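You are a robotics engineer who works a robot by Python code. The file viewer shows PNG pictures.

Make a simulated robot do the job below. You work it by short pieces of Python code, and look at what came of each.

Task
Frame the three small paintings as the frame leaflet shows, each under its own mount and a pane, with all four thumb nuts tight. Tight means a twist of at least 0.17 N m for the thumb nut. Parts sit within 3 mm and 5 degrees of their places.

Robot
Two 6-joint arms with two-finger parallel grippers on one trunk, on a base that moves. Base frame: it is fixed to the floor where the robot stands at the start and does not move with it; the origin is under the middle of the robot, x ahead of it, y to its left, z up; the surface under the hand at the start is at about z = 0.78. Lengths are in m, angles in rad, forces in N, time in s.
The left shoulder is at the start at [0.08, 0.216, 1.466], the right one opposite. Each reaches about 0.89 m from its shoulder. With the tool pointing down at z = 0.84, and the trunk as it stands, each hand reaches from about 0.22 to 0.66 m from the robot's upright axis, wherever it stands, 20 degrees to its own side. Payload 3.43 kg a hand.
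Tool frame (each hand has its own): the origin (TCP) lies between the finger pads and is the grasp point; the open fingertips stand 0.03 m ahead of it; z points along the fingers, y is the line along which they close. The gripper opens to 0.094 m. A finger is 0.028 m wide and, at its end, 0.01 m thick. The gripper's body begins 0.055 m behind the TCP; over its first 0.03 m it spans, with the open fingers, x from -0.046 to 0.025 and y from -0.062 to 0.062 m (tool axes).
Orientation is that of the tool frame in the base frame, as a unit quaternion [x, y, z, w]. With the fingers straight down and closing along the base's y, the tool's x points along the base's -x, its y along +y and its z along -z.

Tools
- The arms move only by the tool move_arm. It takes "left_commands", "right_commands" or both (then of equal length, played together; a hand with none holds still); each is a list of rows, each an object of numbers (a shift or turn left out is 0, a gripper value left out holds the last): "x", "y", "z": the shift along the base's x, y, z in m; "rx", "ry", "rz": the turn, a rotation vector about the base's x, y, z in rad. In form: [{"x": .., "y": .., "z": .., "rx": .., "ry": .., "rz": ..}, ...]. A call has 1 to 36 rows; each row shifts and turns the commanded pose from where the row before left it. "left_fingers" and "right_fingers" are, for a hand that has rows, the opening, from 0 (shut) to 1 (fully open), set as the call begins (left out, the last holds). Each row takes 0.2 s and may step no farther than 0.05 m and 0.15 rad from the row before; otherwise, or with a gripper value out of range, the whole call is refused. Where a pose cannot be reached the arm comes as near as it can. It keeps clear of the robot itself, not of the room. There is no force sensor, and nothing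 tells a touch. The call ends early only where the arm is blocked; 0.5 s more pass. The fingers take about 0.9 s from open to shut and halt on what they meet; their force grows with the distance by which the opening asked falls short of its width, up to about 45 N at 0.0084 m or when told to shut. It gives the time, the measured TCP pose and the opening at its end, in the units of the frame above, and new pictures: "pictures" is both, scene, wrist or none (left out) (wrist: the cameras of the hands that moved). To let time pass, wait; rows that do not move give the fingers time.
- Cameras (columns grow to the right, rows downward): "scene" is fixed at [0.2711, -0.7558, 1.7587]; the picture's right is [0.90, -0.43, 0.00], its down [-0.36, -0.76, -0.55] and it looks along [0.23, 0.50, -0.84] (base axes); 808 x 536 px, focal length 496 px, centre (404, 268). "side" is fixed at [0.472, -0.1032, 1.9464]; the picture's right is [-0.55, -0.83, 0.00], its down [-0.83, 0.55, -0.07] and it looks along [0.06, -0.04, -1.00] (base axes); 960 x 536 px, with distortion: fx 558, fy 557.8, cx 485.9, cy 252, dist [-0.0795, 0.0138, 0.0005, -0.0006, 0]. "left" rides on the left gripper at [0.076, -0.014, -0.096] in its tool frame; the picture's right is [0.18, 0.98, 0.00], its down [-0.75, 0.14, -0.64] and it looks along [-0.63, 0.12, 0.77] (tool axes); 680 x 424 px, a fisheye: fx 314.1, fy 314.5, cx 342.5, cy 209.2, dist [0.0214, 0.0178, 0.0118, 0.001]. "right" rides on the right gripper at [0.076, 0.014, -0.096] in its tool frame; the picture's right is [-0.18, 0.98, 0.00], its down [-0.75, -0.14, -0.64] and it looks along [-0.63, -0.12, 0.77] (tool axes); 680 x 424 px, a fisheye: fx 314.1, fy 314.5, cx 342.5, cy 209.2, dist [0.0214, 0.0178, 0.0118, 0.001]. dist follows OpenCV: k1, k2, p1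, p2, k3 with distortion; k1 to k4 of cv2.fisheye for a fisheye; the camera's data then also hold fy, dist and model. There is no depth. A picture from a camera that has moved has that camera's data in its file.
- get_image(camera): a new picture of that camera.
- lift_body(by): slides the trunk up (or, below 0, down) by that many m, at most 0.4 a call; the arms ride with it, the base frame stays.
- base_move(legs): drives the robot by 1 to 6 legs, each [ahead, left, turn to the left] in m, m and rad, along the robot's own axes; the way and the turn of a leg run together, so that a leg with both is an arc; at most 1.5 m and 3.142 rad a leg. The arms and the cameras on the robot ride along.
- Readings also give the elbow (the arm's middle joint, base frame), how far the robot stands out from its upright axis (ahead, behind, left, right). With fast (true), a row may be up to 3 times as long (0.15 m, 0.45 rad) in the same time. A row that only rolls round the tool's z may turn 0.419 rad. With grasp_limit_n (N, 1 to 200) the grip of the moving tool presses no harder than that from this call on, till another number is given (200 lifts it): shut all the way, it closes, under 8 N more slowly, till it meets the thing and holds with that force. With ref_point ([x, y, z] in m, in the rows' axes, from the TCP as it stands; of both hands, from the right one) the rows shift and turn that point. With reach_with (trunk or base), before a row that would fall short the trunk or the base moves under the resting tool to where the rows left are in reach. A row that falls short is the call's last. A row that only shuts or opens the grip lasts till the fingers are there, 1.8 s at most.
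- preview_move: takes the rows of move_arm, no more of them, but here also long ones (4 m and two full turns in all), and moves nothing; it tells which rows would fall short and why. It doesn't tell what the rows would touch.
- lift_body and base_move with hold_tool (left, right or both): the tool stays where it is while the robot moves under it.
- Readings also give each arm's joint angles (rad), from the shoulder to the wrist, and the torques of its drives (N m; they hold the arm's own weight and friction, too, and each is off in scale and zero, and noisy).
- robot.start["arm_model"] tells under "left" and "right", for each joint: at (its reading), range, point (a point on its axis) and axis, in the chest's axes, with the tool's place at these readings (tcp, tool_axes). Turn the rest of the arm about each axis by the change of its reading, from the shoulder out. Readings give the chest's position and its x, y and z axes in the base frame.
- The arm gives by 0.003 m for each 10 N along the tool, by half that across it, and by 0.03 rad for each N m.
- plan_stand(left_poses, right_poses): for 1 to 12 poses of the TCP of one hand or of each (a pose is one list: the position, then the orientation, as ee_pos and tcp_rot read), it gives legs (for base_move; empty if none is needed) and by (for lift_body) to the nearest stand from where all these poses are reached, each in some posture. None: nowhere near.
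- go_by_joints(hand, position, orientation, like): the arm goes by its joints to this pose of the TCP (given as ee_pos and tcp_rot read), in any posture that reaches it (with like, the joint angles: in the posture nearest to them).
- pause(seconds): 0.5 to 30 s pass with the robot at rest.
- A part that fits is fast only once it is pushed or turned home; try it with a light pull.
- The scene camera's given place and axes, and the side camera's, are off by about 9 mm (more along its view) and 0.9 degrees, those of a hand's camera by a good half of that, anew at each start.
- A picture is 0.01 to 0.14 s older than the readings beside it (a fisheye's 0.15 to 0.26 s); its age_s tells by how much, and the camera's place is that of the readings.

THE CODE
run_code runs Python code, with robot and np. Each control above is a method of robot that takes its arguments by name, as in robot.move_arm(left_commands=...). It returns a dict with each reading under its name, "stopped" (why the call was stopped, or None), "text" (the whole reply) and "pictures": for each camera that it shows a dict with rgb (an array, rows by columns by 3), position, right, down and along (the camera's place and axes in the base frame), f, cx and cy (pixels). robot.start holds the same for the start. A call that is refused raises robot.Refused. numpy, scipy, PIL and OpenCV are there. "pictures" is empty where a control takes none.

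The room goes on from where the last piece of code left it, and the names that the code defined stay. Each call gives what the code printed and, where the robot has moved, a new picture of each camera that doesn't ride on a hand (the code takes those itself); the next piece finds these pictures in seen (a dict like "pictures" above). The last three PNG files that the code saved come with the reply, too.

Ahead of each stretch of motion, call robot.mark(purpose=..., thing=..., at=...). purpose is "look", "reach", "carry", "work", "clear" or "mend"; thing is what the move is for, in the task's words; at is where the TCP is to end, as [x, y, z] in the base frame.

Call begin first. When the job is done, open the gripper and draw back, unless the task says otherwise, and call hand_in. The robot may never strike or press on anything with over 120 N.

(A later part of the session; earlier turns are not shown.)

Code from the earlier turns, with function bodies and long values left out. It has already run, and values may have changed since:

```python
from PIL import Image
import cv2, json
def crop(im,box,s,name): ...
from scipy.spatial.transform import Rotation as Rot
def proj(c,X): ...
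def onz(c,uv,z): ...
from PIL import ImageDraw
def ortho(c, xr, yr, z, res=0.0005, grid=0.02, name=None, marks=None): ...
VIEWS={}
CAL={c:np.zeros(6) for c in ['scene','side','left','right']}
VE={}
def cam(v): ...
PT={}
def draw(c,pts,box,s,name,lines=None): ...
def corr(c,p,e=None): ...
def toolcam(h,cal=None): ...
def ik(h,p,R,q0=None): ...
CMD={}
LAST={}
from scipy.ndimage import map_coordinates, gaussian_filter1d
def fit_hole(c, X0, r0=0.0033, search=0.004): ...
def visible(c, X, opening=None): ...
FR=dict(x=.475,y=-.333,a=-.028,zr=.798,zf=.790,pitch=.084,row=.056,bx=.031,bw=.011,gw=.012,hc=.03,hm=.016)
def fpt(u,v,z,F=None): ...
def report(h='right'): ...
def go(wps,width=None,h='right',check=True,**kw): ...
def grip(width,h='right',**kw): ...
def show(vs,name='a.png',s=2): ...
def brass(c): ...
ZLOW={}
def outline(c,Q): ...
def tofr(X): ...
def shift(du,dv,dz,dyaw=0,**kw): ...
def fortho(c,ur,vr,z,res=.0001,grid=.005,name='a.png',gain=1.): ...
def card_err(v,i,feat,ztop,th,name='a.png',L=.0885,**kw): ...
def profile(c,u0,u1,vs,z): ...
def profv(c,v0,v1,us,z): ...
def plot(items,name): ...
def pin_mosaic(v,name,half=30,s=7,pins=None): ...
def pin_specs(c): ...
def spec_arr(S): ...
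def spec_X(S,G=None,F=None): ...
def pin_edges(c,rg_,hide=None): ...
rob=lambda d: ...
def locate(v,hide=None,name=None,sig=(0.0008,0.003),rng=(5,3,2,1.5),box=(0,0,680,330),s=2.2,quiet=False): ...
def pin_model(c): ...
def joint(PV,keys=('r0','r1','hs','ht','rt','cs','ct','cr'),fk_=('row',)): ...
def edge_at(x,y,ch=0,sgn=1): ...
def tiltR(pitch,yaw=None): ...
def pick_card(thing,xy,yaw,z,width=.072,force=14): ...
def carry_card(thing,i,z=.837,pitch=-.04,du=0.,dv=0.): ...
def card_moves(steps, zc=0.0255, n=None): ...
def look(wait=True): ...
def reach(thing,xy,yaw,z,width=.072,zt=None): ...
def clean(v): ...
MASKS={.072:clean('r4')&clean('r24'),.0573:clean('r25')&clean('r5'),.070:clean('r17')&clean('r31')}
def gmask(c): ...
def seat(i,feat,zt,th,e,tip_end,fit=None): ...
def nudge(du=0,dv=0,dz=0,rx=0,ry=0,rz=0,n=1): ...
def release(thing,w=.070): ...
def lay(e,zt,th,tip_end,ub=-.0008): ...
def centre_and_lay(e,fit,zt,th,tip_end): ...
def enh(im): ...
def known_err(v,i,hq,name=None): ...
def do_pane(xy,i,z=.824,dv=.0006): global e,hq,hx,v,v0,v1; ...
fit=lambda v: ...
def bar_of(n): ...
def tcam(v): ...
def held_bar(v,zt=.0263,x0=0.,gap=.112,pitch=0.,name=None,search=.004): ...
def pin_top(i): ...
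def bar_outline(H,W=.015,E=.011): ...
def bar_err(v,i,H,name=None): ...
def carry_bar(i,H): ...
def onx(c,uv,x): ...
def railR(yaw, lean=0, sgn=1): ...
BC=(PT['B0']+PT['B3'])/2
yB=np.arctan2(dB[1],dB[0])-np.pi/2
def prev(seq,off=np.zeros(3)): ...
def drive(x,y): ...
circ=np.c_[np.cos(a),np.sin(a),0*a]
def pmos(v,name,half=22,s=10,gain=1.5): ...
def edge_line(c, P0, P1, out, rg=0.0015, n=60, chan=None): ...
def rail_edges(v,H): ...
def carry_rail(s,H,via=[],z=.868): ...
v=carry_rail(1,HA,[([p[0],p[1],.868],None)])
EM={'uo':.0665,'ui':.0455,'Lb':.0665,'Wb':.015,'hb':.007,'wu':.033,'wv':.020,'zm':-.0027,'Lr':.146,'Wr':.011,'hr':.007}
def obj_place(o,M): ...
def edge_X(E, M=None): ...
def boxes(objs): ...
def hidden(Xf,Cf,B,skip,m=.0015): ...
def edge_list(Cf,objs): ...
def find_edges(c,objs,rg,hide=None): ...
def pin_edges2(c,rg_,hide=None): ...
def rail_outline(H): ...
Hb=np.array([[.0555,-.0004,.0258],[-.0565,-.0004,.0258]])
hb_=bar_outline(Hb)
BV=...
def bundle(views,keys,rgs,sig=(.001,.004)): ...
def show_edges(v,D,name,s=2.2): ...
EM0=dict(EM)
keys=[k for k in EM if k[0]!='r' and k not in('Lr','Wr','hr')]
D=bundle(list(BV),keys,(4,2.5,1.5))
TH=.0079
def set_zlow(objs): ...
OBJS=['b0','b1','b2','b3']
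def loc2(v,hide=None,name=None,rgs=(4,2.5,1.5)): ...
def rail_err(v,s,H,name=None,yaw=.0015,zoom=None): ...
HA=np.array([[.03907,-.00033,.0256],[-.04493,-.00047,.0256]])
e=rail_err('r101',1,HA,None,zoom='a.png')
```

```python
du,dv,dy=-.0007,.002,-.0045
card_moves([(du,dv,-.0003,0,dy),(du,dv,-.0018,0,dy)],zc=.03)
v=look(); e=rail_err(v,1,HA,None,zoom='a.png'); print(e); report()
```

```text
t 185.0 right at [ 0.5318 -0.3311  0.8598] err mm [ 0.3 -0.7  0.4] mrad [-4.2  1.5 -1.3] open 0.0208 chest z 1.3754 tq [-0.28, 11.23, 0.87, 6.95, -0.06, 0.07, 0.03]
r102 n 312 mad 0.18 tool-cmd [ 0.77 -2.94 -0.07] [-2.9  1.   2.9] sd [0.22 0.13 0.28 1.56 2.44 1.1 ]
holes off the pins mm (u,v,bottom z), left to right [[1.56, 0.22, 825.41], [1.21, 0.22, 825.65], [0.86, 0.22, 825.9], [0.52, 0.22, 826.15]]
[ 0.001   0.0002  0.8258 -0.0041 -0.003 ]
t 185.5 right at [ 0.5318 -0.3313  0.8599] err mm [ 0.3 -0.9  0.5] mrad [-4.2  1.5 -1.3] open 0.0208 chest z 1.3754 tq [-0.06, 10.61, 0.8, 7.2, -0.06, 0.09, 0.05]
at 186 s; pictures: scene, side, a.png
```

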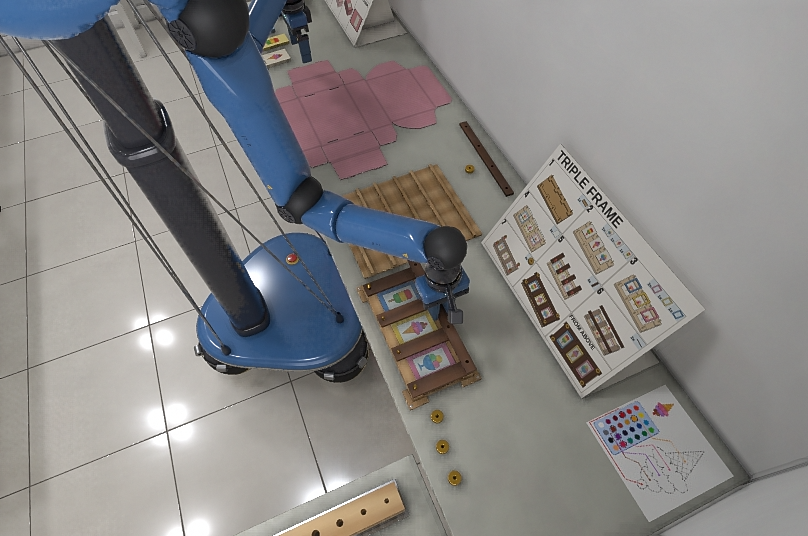

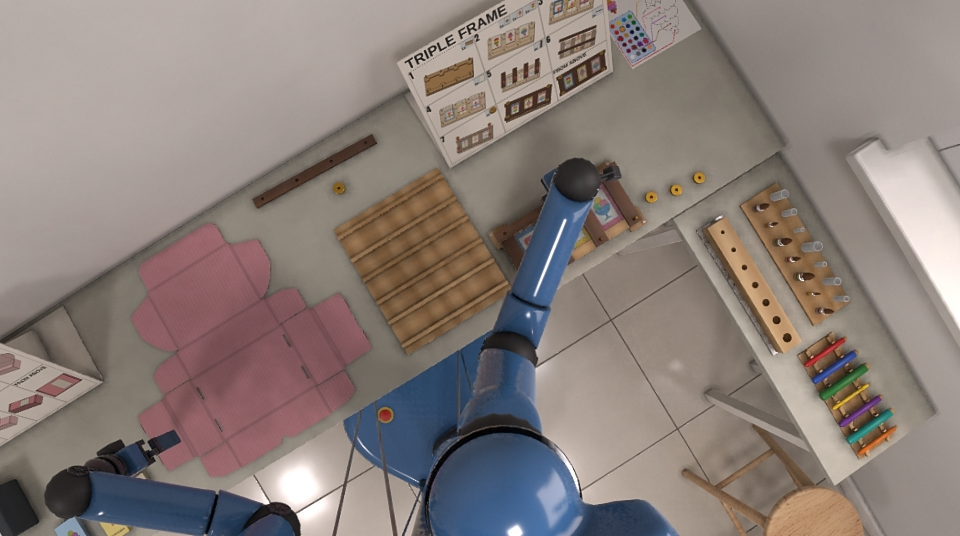

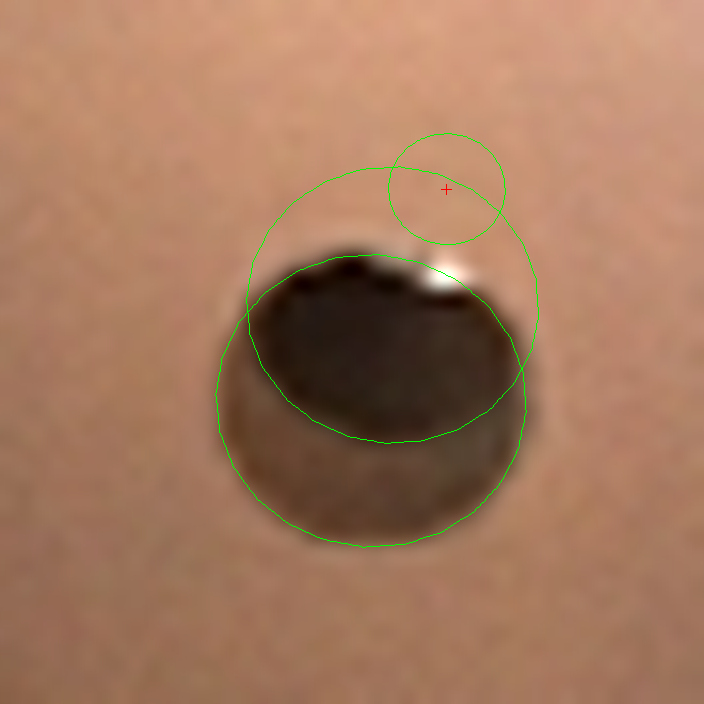

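```python
print(LAST['right_joint angles'], ik('right',CMD['right'][0]-np.array(LAST['chest position']),CMD['right'][1],LAST['right_joint angles'])[0])
card_moves([(-.0009,-.0001,0,0,.003)],zc=.03)
v=look(); e=rail_err(v,1,HA,None); print(e); report()
print(LAST['right_joint angles'], ik('right',CMD['right'][0]-np.array(LAST['chest position']),CMD['right'][1],LAST['right_joint angles'])[0])
```

```text
[0.944, 0.106, 0.0, 1.723, -0.002, -1.824, -2.48] [ 0.9439  0.1049  0.      1.724  -0.0002 -1.8291 -2.4792]
t 185.9 right at [ 0.5296 -0.3322  0.8594] err mm [-1.  -1.8  0. ] mrad [-2.8  0.  -1.4] open 0.0208 chest z 1.3754 tq [0.0, 10.24, 0.68, 7.25, -0.05, 0.02, 0.04]
r103 n 289 mad 0.19 tool-cmd [ 0.39 -3.39  0.39] [-1.8  1.3 -0.3] sd [0.22 0.14 0.28 1.62 2.49 1.16]
holes off the pins mm (u,v,bottom z), left to right [[0.29, -0.31, 826.0], [-0.07, -0.31, 826.16], [-0.43, -0.31, 826.32], [-0.79, -0.31, 826.48]]
[-0.0002 -0.0003  0.8262 -0.0043 -0.0019]
t 186.4 right at [ 0.5296 -0.3321  0.8594] err mm [-1.  -1.7  0. ] mrad [-4.2  1.5 -4.3] open 0.0208 chest z 1.3754 tq [-0.07, 10.71, 0.74, 6.98, -0.06, 0.1, 0.06]
[0.948, 0.105, 0.0, 1.724, -0.002, -1.827, -2.484] [ 0.9458  0.1036  0.      1.7256 -0.0002 -1.8294 -2.4842]
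at 186 s; pictures: scene, side
```

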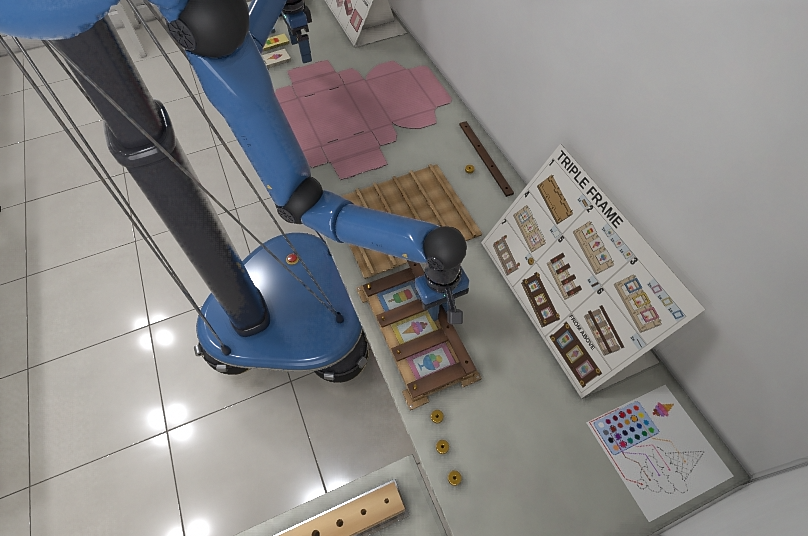

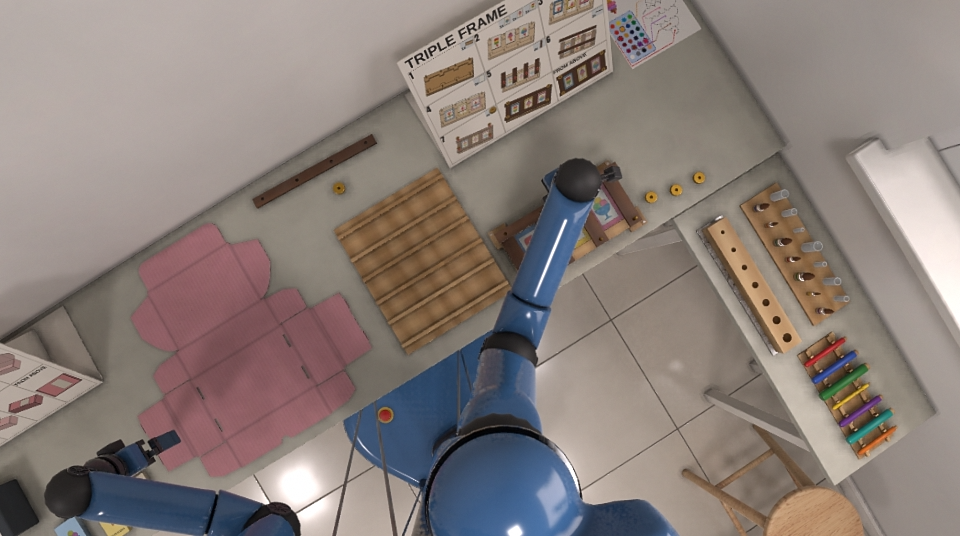

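```python
card_moves([(.0001,.0002,-.0005,0,.002),(.0001,.0002,-.0025,0,.002),(.0001,.0002,-.005,0,.002)],zc=.03)
v=look(); e=rail_err(v,1,HA,'a.png'); print(e); report(); held_bar(v,HA[0,2],HA[:,0].mean(),gap=.084)
```

```text
t 187.4 right at [ 0.5296 -0.3311  0.8534] err mm [-1.2 -0.9 -1. ] mrad [-4.2  1.5 -3.4] open 0.0208 chest z 1.3754 tq [0.07, 10.25, 0.75, 7.28, -0.06, 0.15, 0.03]
r104 n 308 mad 0.19 tool-cmd [-0.02 -3.5  -0.1 ] [-2.5  2.3 -1.8] sd [0.21 0.13 0.27 1.55 2.47 1.15]
holes off the pins mm (u,v,bottom z), left to right [[-0.1, -0.26, 820.41], [-0.42, -0.26, 820.63], [-0.75, -0.26, 820.85], [-1.07, -0.26, 821.07]]
[-0.0006 -0.0003  0.8207 -0.0038 -0.0026]
t 187.9 right at [ 0.5295 -0.3311  0.8535] err mm [-1.3 -0.9 -0.9] mrad [-4.2  1.5 -3.4] open 0.0208 chest z 1.3754 tq [-0.2, 10.74, 0.93, 7.09, -0.09, 0.07, 0.04]
bar holes in tool mm [[39.07, -0.35, 25.65], [-44.93, -0.51, 25.65]] r [np.float64(3.46), np.float64(3.35)] res [0.06, 0.15]
at 188 s; pictures: scene, side, a.png
```

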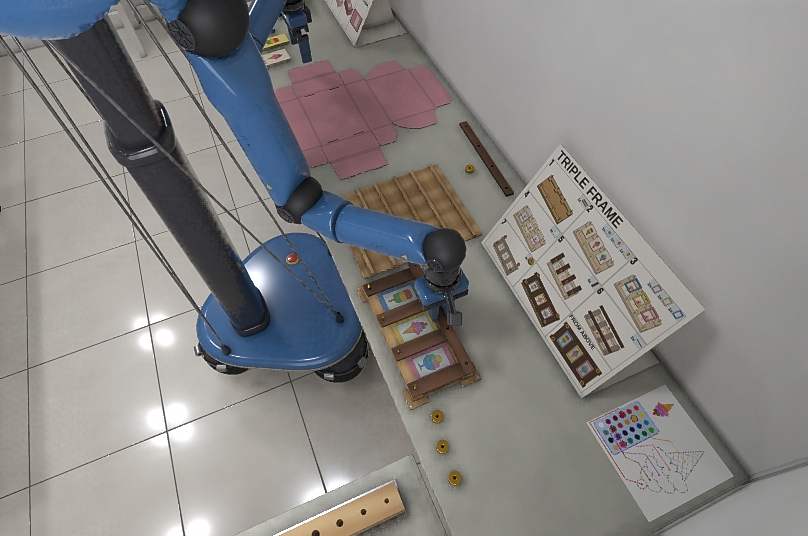

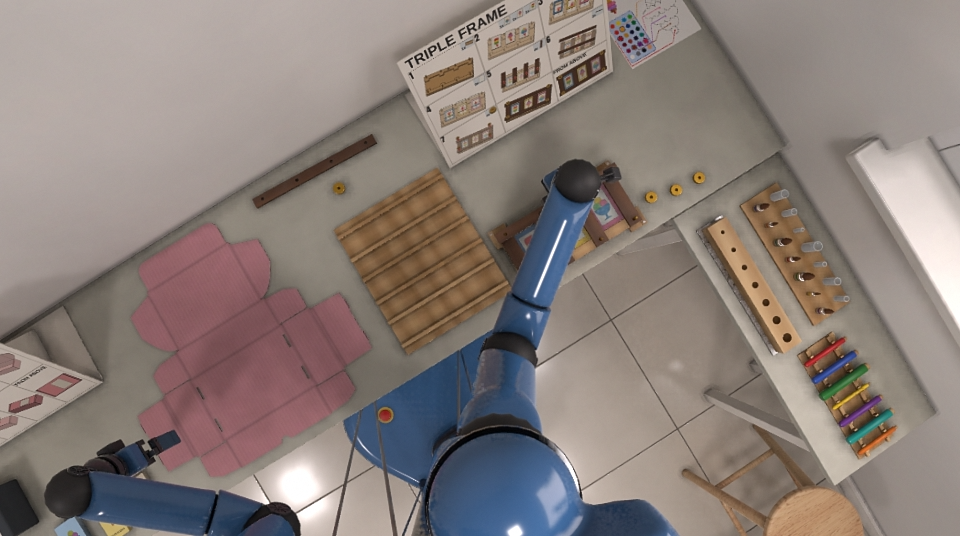

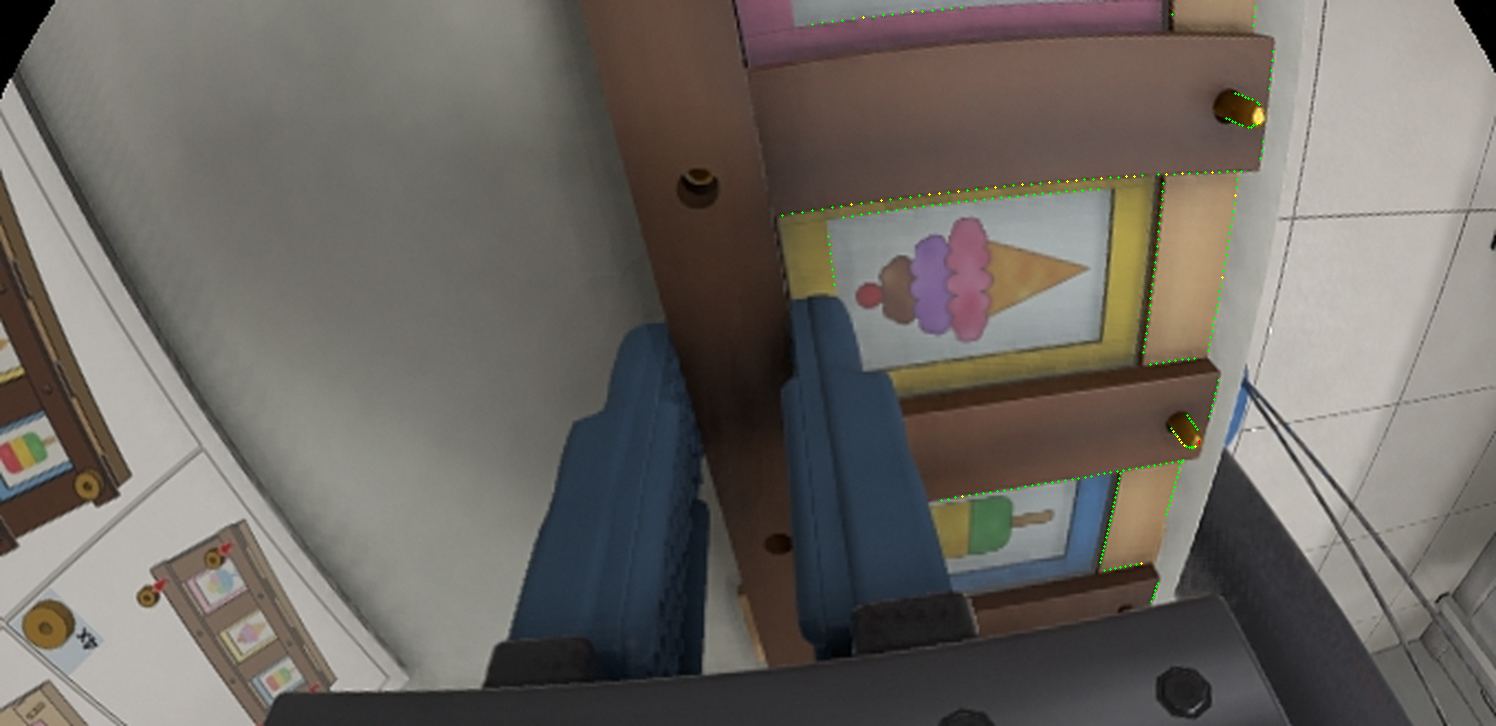

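```python
card_moves([(.0004,.0002,-.002,0,0),(.0004,.0002,-.005,0,0),(.0004,.0002,-.008,0,0)],zc=.03)
v=look(); e=rail_err(v,1,HA,'a.png'); print(e); report()
```

```text
t 188.9 right at [ 0.5308 -0.3313  0.8462] err mm [-0.4 -1.2 -0.2] mrad [-5.7  0.1 -6.3] open 0.0208 chest z 1.3754 tq [-0.13, 10.21, 0.65, 7.26, -0.09, 0.11, 0.03]
r105 n 301 mad 0.20 tool-cmd [ 0.2  -3.05 -0.39] [-2.7  1.3 -2.5] sd [0.19 0.12 0.26 1.48 2.41 1.16]
holes off the pins mm (u,v,bottom z), left to right [[0.62, 0.4, 812.11], [0.24, 0.4, 812.34], [-0.13, 0.4, 812.57], [-0.51, 0.4, 812.8]]
[ 0.0001  0.0004  0.8125 -0.0045 -0.0027]
t 189.4 right at [ 0.5307 -0.3311  0.8463] err mm [-0.5 -1.  -0.1] mrad [-4.2  1.5 -6.3] open 0.0208 chest z 1.3754 tq [-0.13, 10.52, 0.81, 7.11, -0.08, 0.08, 0.07]
at 189 s; pictures: scene, side, a.png
```

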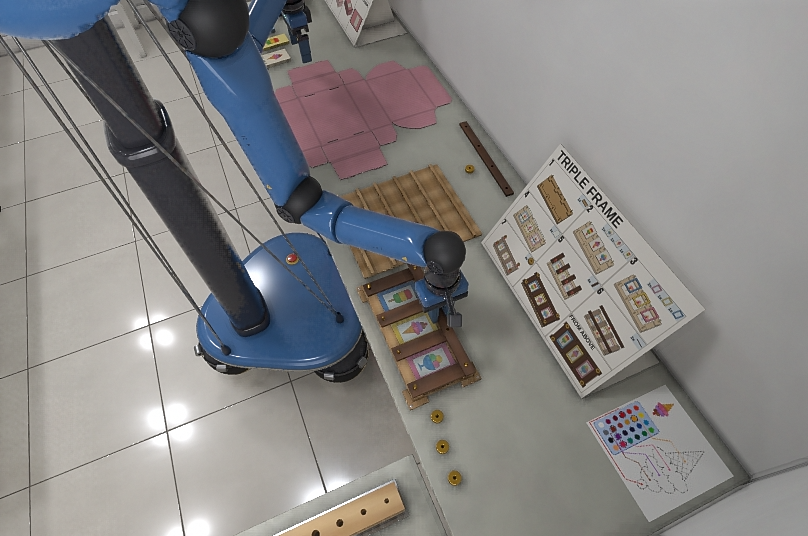

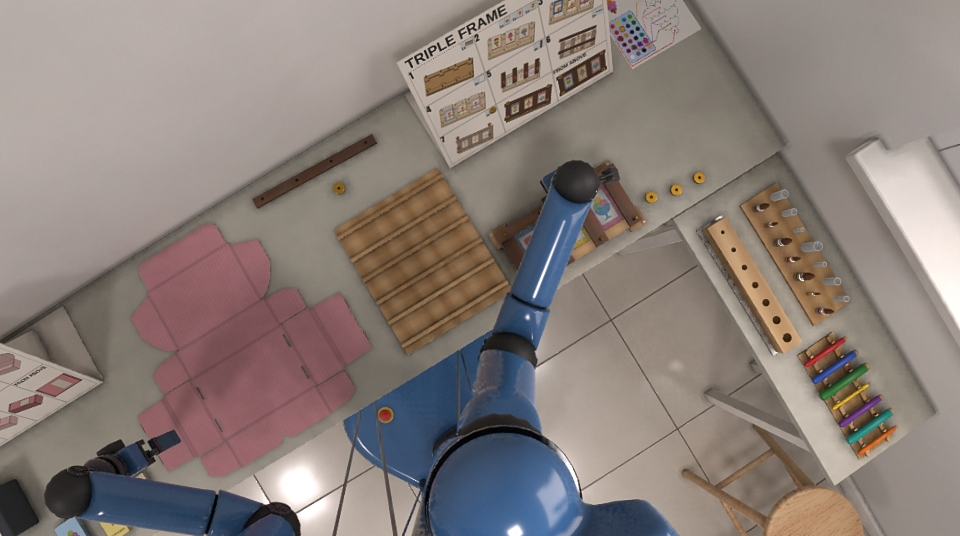

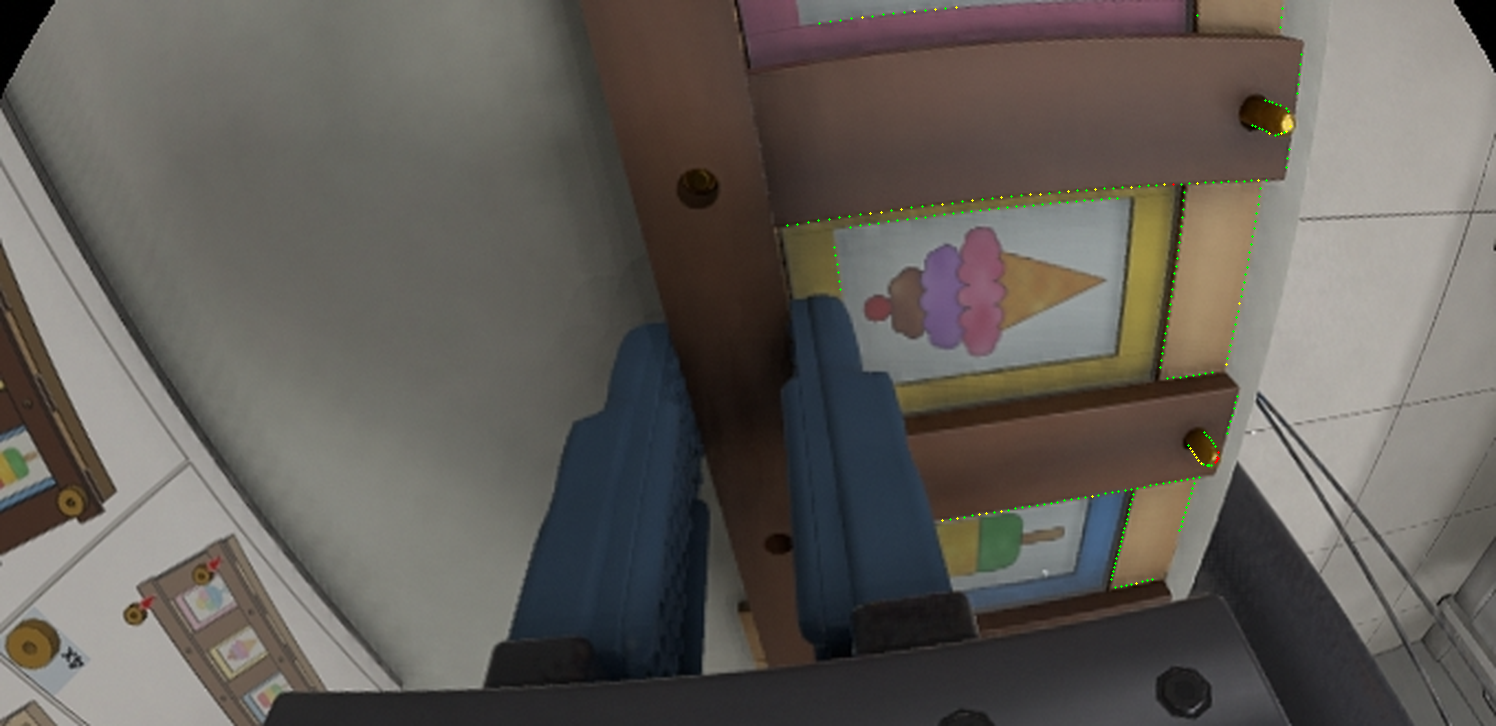

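```python
shift(0,-.0001,FR['zr']+TH-e[2]-.0003,0,n=2)
v=look(); e=rail_err(v,1,HA,'a.png'); print(e); report()
```

```text
t 190.3 right at [ 0.5298 -0.3316  0.8388] err mm [-1.4 -1.4 -0.9] mrad [-2.8  0.  -0.6] open 0.0208 chest z 1.3755 tq [0.55, 10.62, 0.77, 6.52, -0.19, 0.14, 0.02]
r106 n 305 mad 0.20 tool-cmd [-0.21 -3.01 -0.16] [-0.6  3.9 -1. ] sd [0.19 0.11 0.24 1.43 2.31 1.19]
holes off the pins mm (u,v,bottom z), left to right [[-0.06, 0.4, 805.9], [-0.32, 0.4, 805.96], [-0.57, 0.4, 806.02], [-0.82, 0.4, 806.08]]
[-0.0004  0.0004  0.806  -0.003  -0.0007]
t 190.8 right at [ 0.5298 -0.3314  0.8388] err mm [-1.4 -1.2 -0.9] mrad [-2.8  0.  -0.6] open 0.0208 chest z 1.3754 tq [-0.24, 9.86, 0.81, 6.8, -0.11, 0.18, 0.12]
at 191 s; pictures: scene, side, a.png
```

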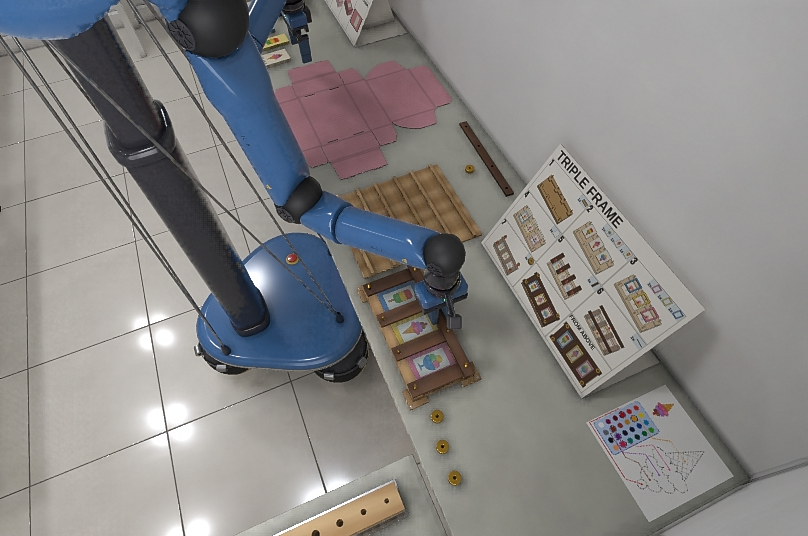

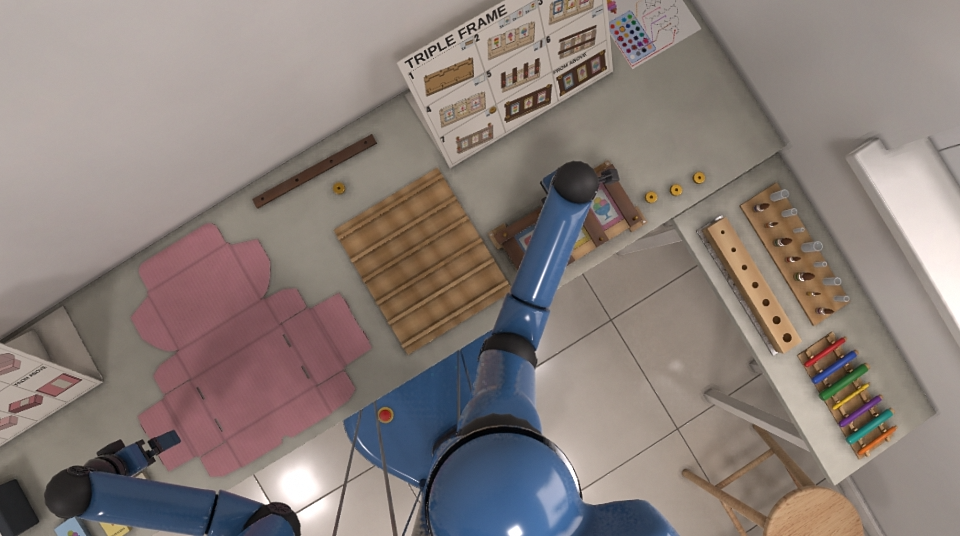

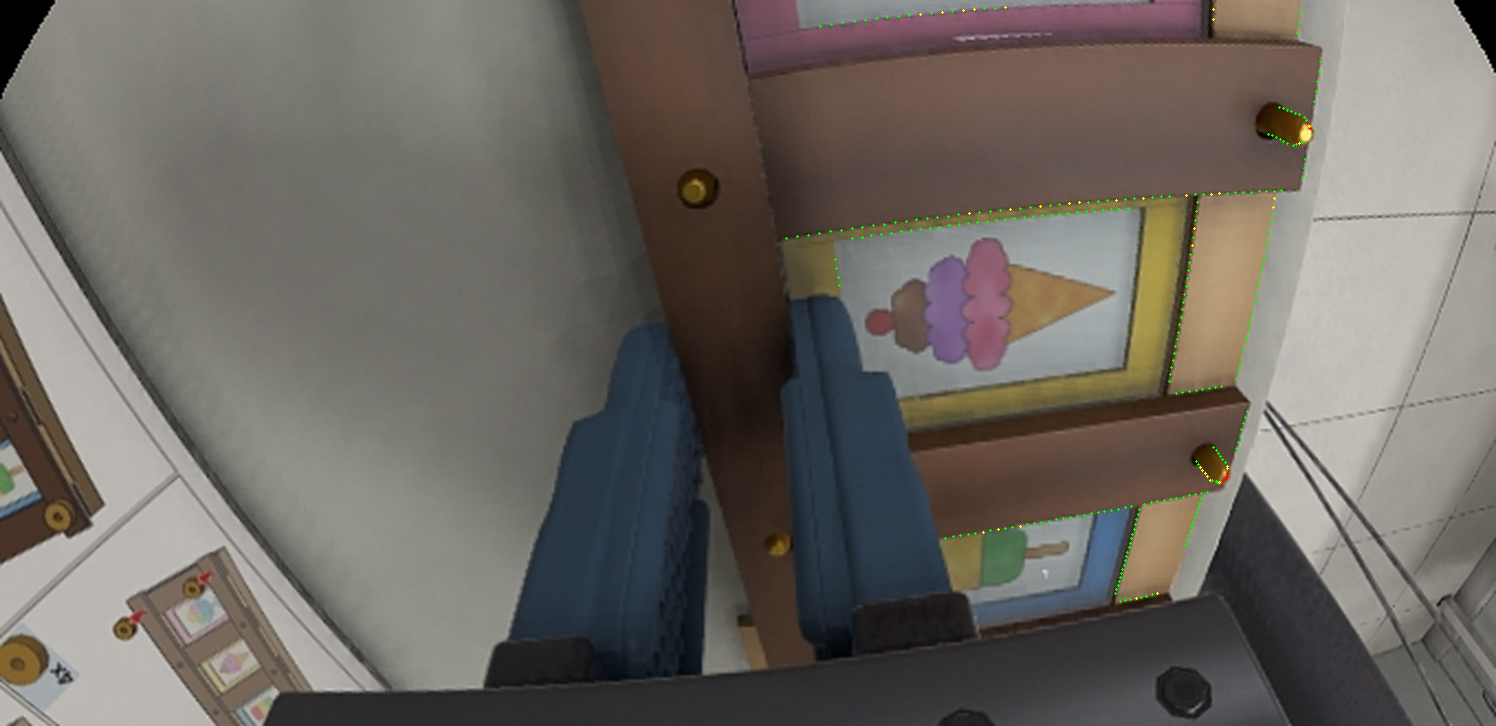

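```python
CMD_RAIL=CMD['right']
vr=release('a long rail',.038); OBJS.append('rf'); VRF=vr
p=CMD['right'][0]; robot.mark(purpose='reach',thing='a long rail',at=[BC[0]-.001,BC[1],.8125])
go([([p[0],p[1],.875],None),([.66,-.09,.875],None),([BC[0]-.018,BC[1]+.001,.845],railR(yB,.045))],width=.038,blend=.035)
v0=look(); show([vr,v0],'a.png')
```

```text
t 191.5 right at [ 0.5299 -0.3314  0.8385] err mm [-1.3 -1.2 -1.2] mrad [-2.8  0.  -0.6] open 0.0381 chest z 1.3754 tq [-0.24, 10.33, 0.67, 6.94, -0.1, 0.13, 0.08]
t 195.4 right at [0.8607 0.0606 0.8463] err mm [ 1.1 -0.6  1.3] mrad [-1.3 -5.9 -3.5] open 0.0381 chest z 1.3751 tq [0.38, 18.27, 0.65, 6.74, 0.0, 0.19, 0.01]
at 196 s; pictures: scene, side, a.png
```

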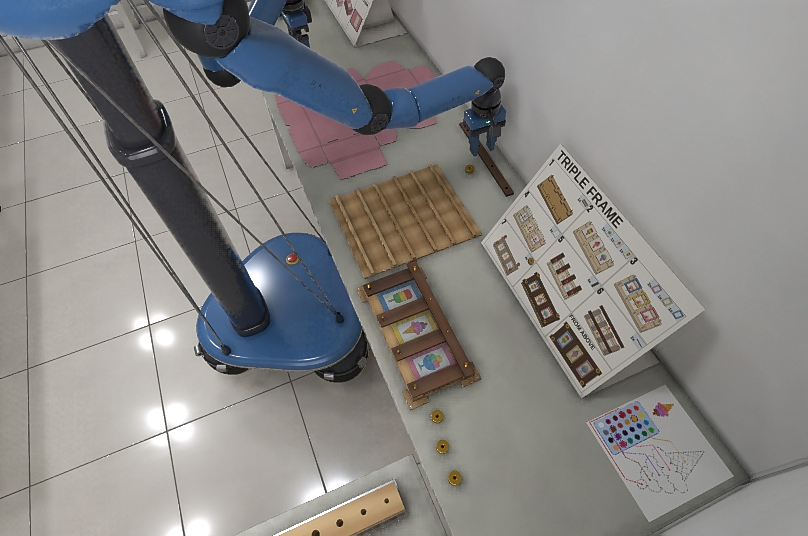

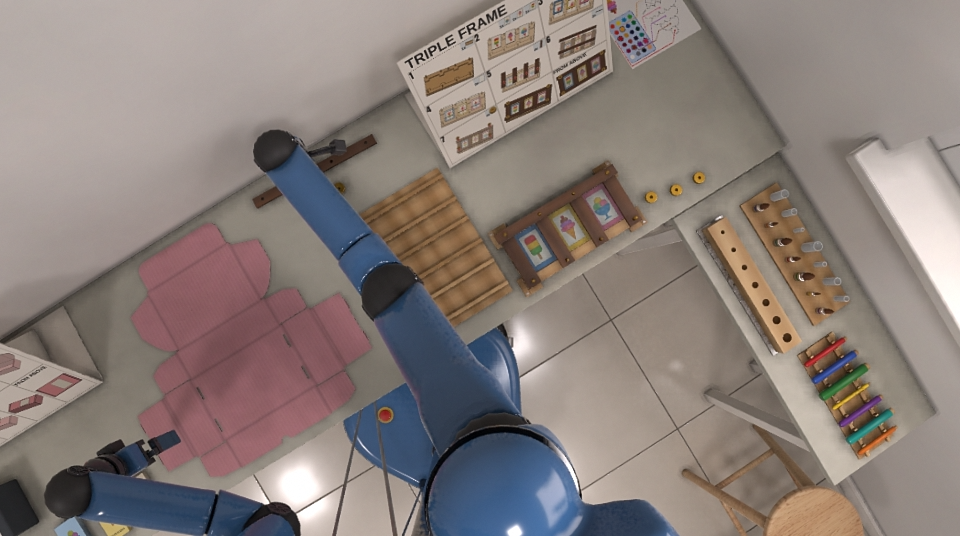

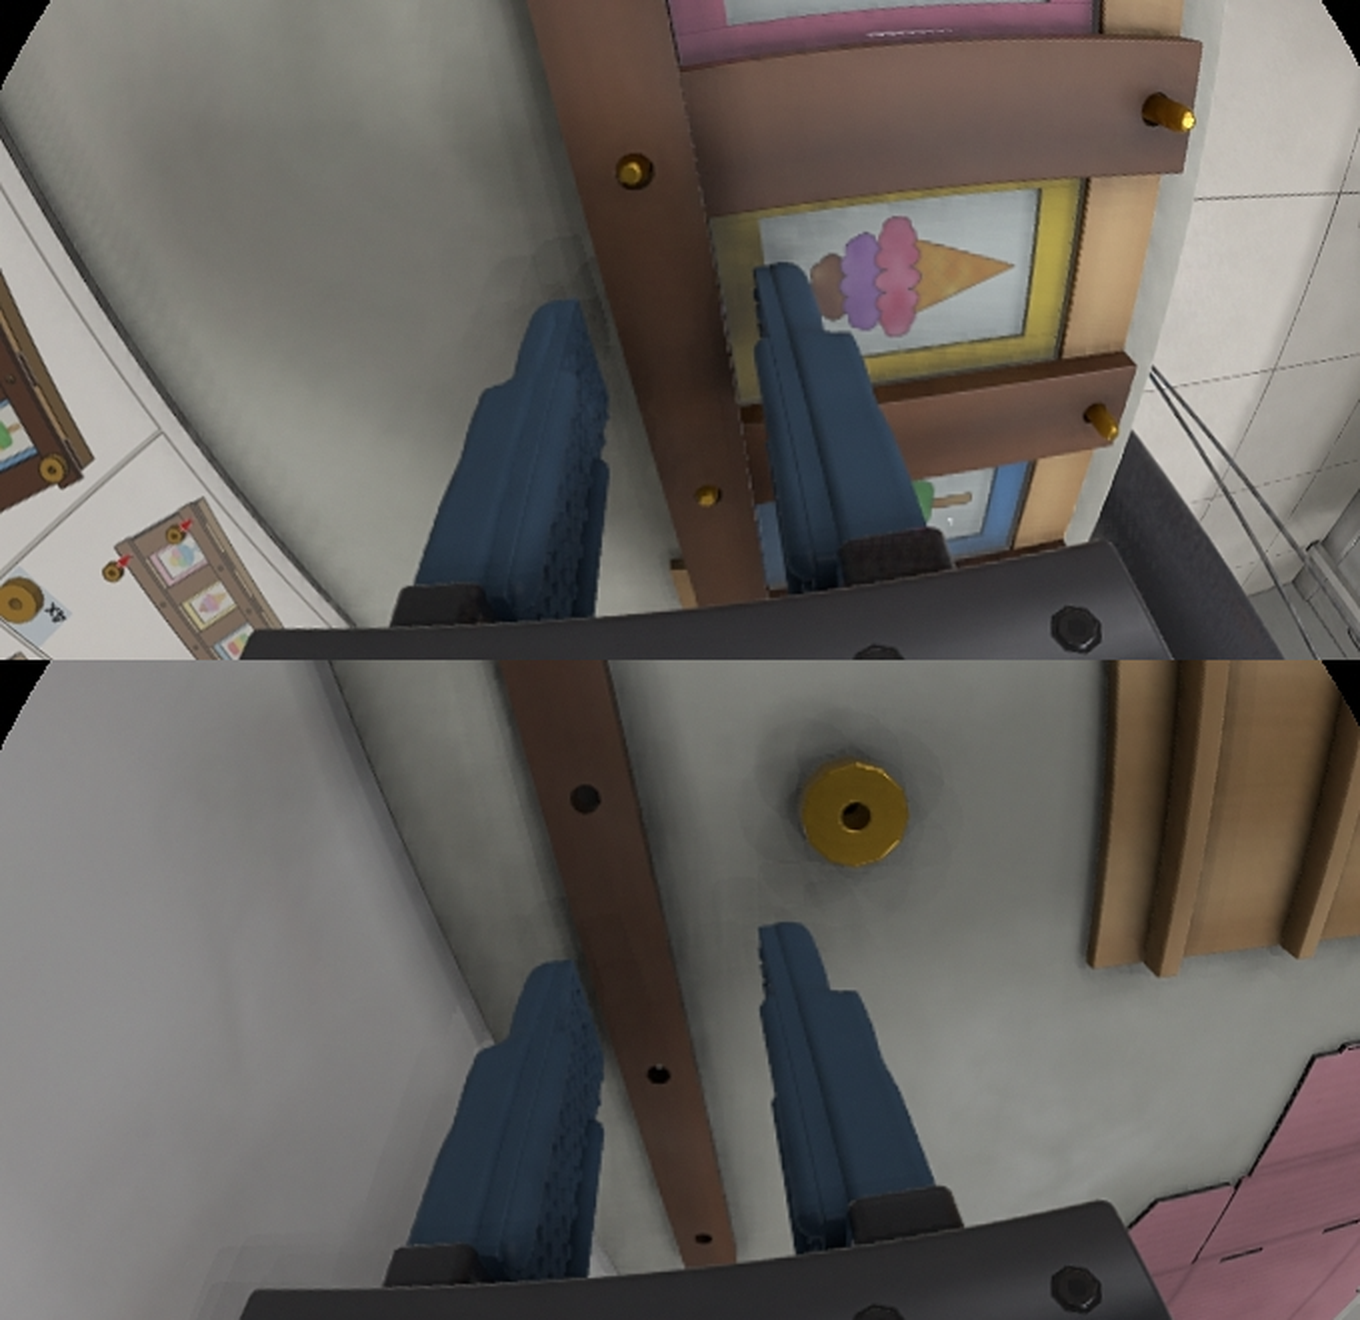

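```python
VB0=v0; c=cam(v0); print(c['tool'][0])
hs=[fit_hole(c,PT[k],r0=.0035,search=.005) for k in('B2','B1','B0')]
for h in hs: print(np.round(h[0],4),round(h[1],5),h[2])
print(np.linalg.norm(hs[0][0]-hs[1][0]),np.linalg.norm(hs[1][0]-hs[2][0]))
print(onz(c,(np.array([(335,680-660),(400,845-660),(485,1025-660)])+.5)/2-.5,.7857-TH))
print(onz(c,(np.array([(305,680-660),(375,845-660),(465,1025-660)])+.5)/2-.5,.7857-TH))
ortho(c,(.78,.96),(-.03,.2),.7779,res=.0002,grid=.01,name='a.png')
cc=dict(c); cc['rgb']=np.clip(c['rgb']*1.5,0,255).astype(np.uint8); crop(cc['rgb'],(390,38,470,118),12,'b.png')
```

```text
[0.8604 0.0599 0.8462]
[0.8748 0.0194 0.7859] 0.00354 0.07975522248611851
[0.8812 0.1036 0.7859] 0.0034 0.3499057031770574
[0.8877 0.1876 0.7859] 0.00329 0.19957300225718672
0.08442324985270669 0.08424538093023898
[[ 0.9276 -0.0305  0.7778]
 [ 0.9299  0.0167  0.7778]
 [ 0.9312  0.0783  0.7778]]
[[ 0.9357 -0.0342  0.7778]
 [ 0.9372  0.0141  0.7778]
 [ 0.9378  0.0766  0.7778]]
at 196 s; pictures: a.png, b.png
```

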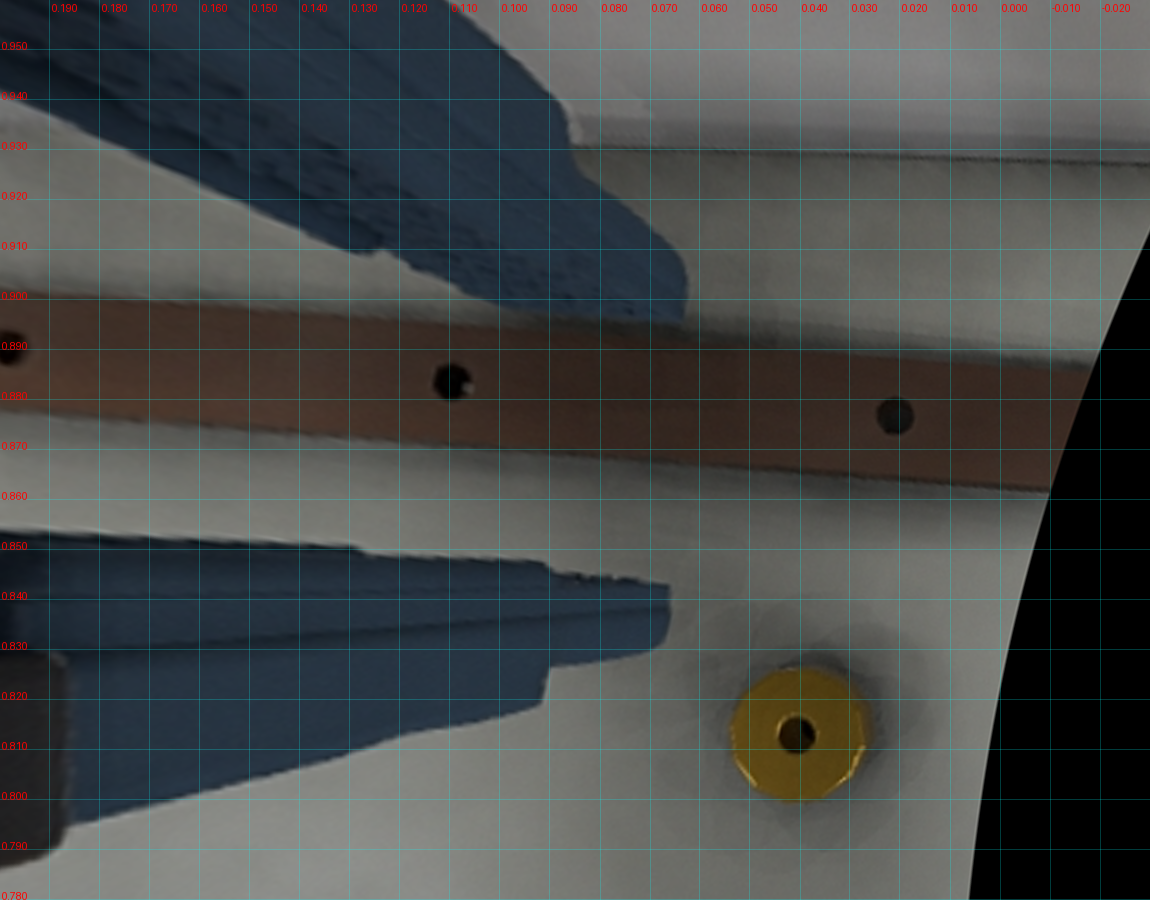

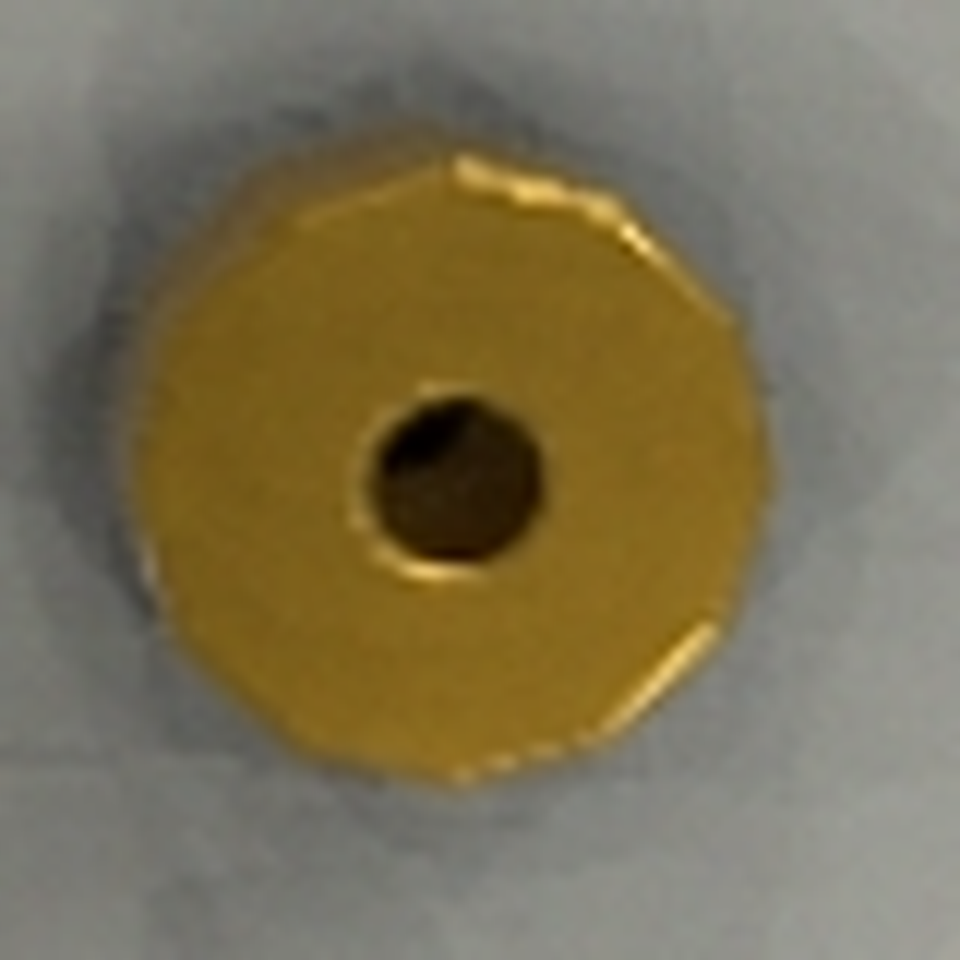

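```python
R=railR(yB,.045)
go([([.8758,.0622,.828],R),([.8758,.0622,.8125],None)],blend=.008,step=.02)
v0=look(); HB=held_bar(v0,gap=.084); show([v0],'a.png'); report()
```

```text
t 196.9 right at [0.874  0.0599 0.8119] err mm [-1.8 -2.3 -0.6] mrad [-1.3 -5.9 -3.5] open 0.0381 chest z 1.3751 tq [-0.06, 19.08, 0.66, 6.88, -0.12, 0.02, 0.06]
bar holes in tool mm [[40.52, -0.43, 26.2], [-43.48, -0.37, 26.2]] r [np.float64(3.52), np.float64(3.44)] res [0.04, 0.12]
t 197.4 right at [0.874  0.0599 0.8117] err mm [-1.8 -2.3 -0.8] mrad [-1.3 -5.9 -3.5] open 0.0381 chest z 1.3750 tq [-0.15, 19.21, 0.85, 6.62, -0.09, 0.14, 0.06]
at 197 s; pictures: scene, side, a.png
```

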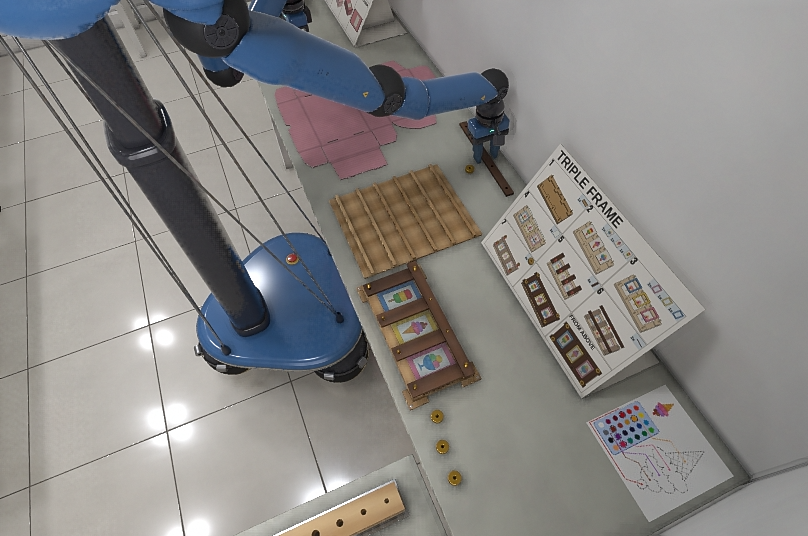

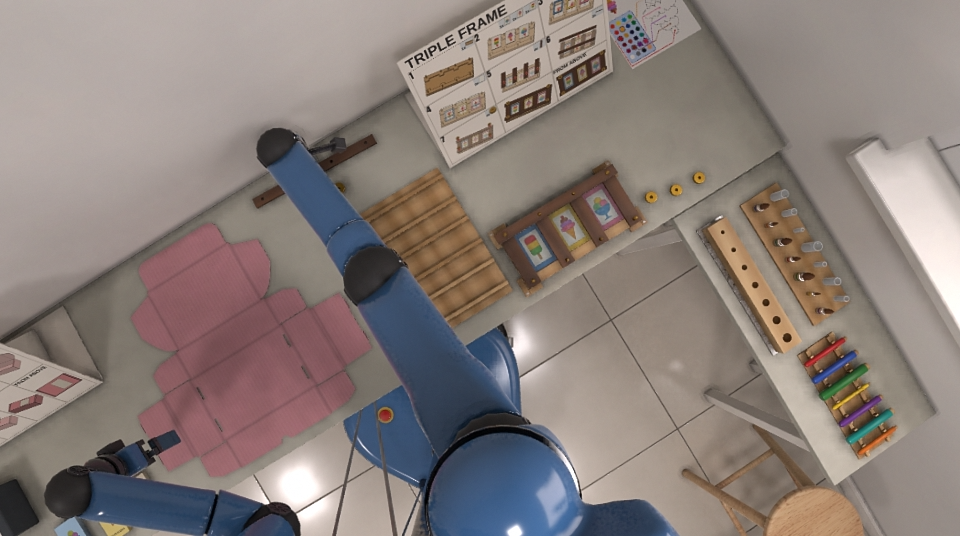

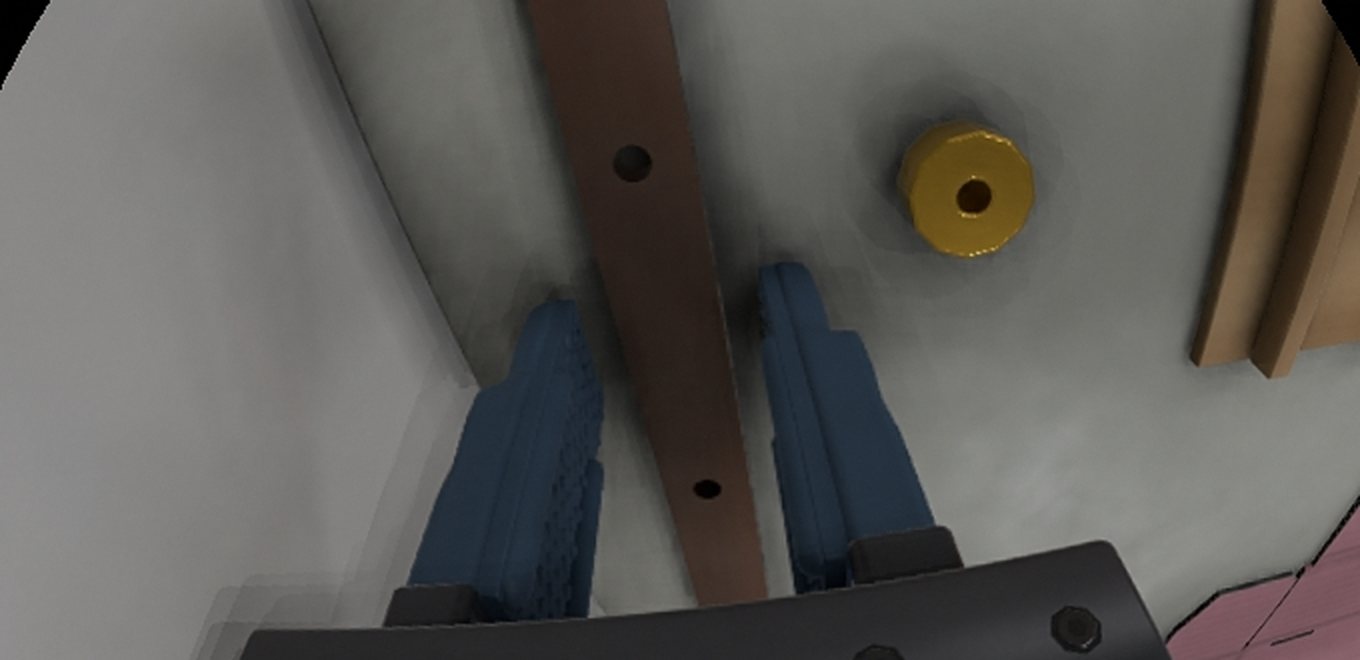

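```python
VB1=v0
grip(0,grasp_limit_n=25); v1=look(False); HB=held_bar(v1,HB[0,2],HB[:,0].mean(),gap=.084)
assert .019<LAST['right_opening']<.023
def carry_rail(s,H,via=[],z=.868,corr_=(0,0,0,0)):
    R=railR(FR['a']+corr_[3]); C=H.mean(0)+[0,0,TH]
    t=fpt(s*.056+corr_[0],corr_[1],pin_top(0)+.0035+corr_[2])-R.apply(C)
    robot.mark(purpose='carry',thing='a long rail',at=[t[0],t[1],.840])
    go(via+[([t[0],t[1],z],R),(t,None)],blend=.025); return look()
p=CMD['right'][0]
v=carry_rail(-1,HB,[([p[0]-.004,p[1],.835],None),([.83,.05,.872],None),([.64,-.02,.875],railR(FR['a']))],z=.875,corr_=(0,.003,0,-.001))
HB=held_bar(v,HB[0,2],HB[:,0].mean(),gap=.084); rail_edges(v,HB); show([v1,v],'a.png')
```

```text
t 198.5 right at [0.8738 0.0598 0.8123] err mm [-2.  -2.4 -0.2] mrad [-1.3 -5.9 -3.5] open 0.0212 chest z 1.3751 tq [0.35, 18.39, 0.94, 6.39, -0.15, 0.06, 0.04]
bar holes in tool mm [[41.06, -0.48, 26.7], [-42.94, -0.52, 26.7]] r [np.float64(3.49), np.float64(3.41)] res [0.07, 0.13]
t 202.7 right at [ 0.4185 -0.3252  0.8611] err mm [-0.8  0.  -1.6] mrad [-4.3 -4.2 -0.1] open 0.0212 chest z 1.3750 tq [-0.6, 7.39, 0.77, 7.17, -0.1, 0.18, 0.13]
bar holes in tool mm [[41.03, -0.51, 26.78], [-42.97, -0.49, 26.78]] r [np.float64(3.44), np.float64(3.38)] res [0.12, 0.19]
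edges (side,x,y,slope,sd) mm [[-1.0, 43.0, -12.07, -11.42, 0.6], [-1.0, -52.5, -11.3, 22.99, 0.33], [1.0, 43.0, 10.65, 14.91, 0.49]]
yaw in tool from the left edge, mrad -8.1 width 22.72
at 203 s; pictures: scene, side, a.png
```

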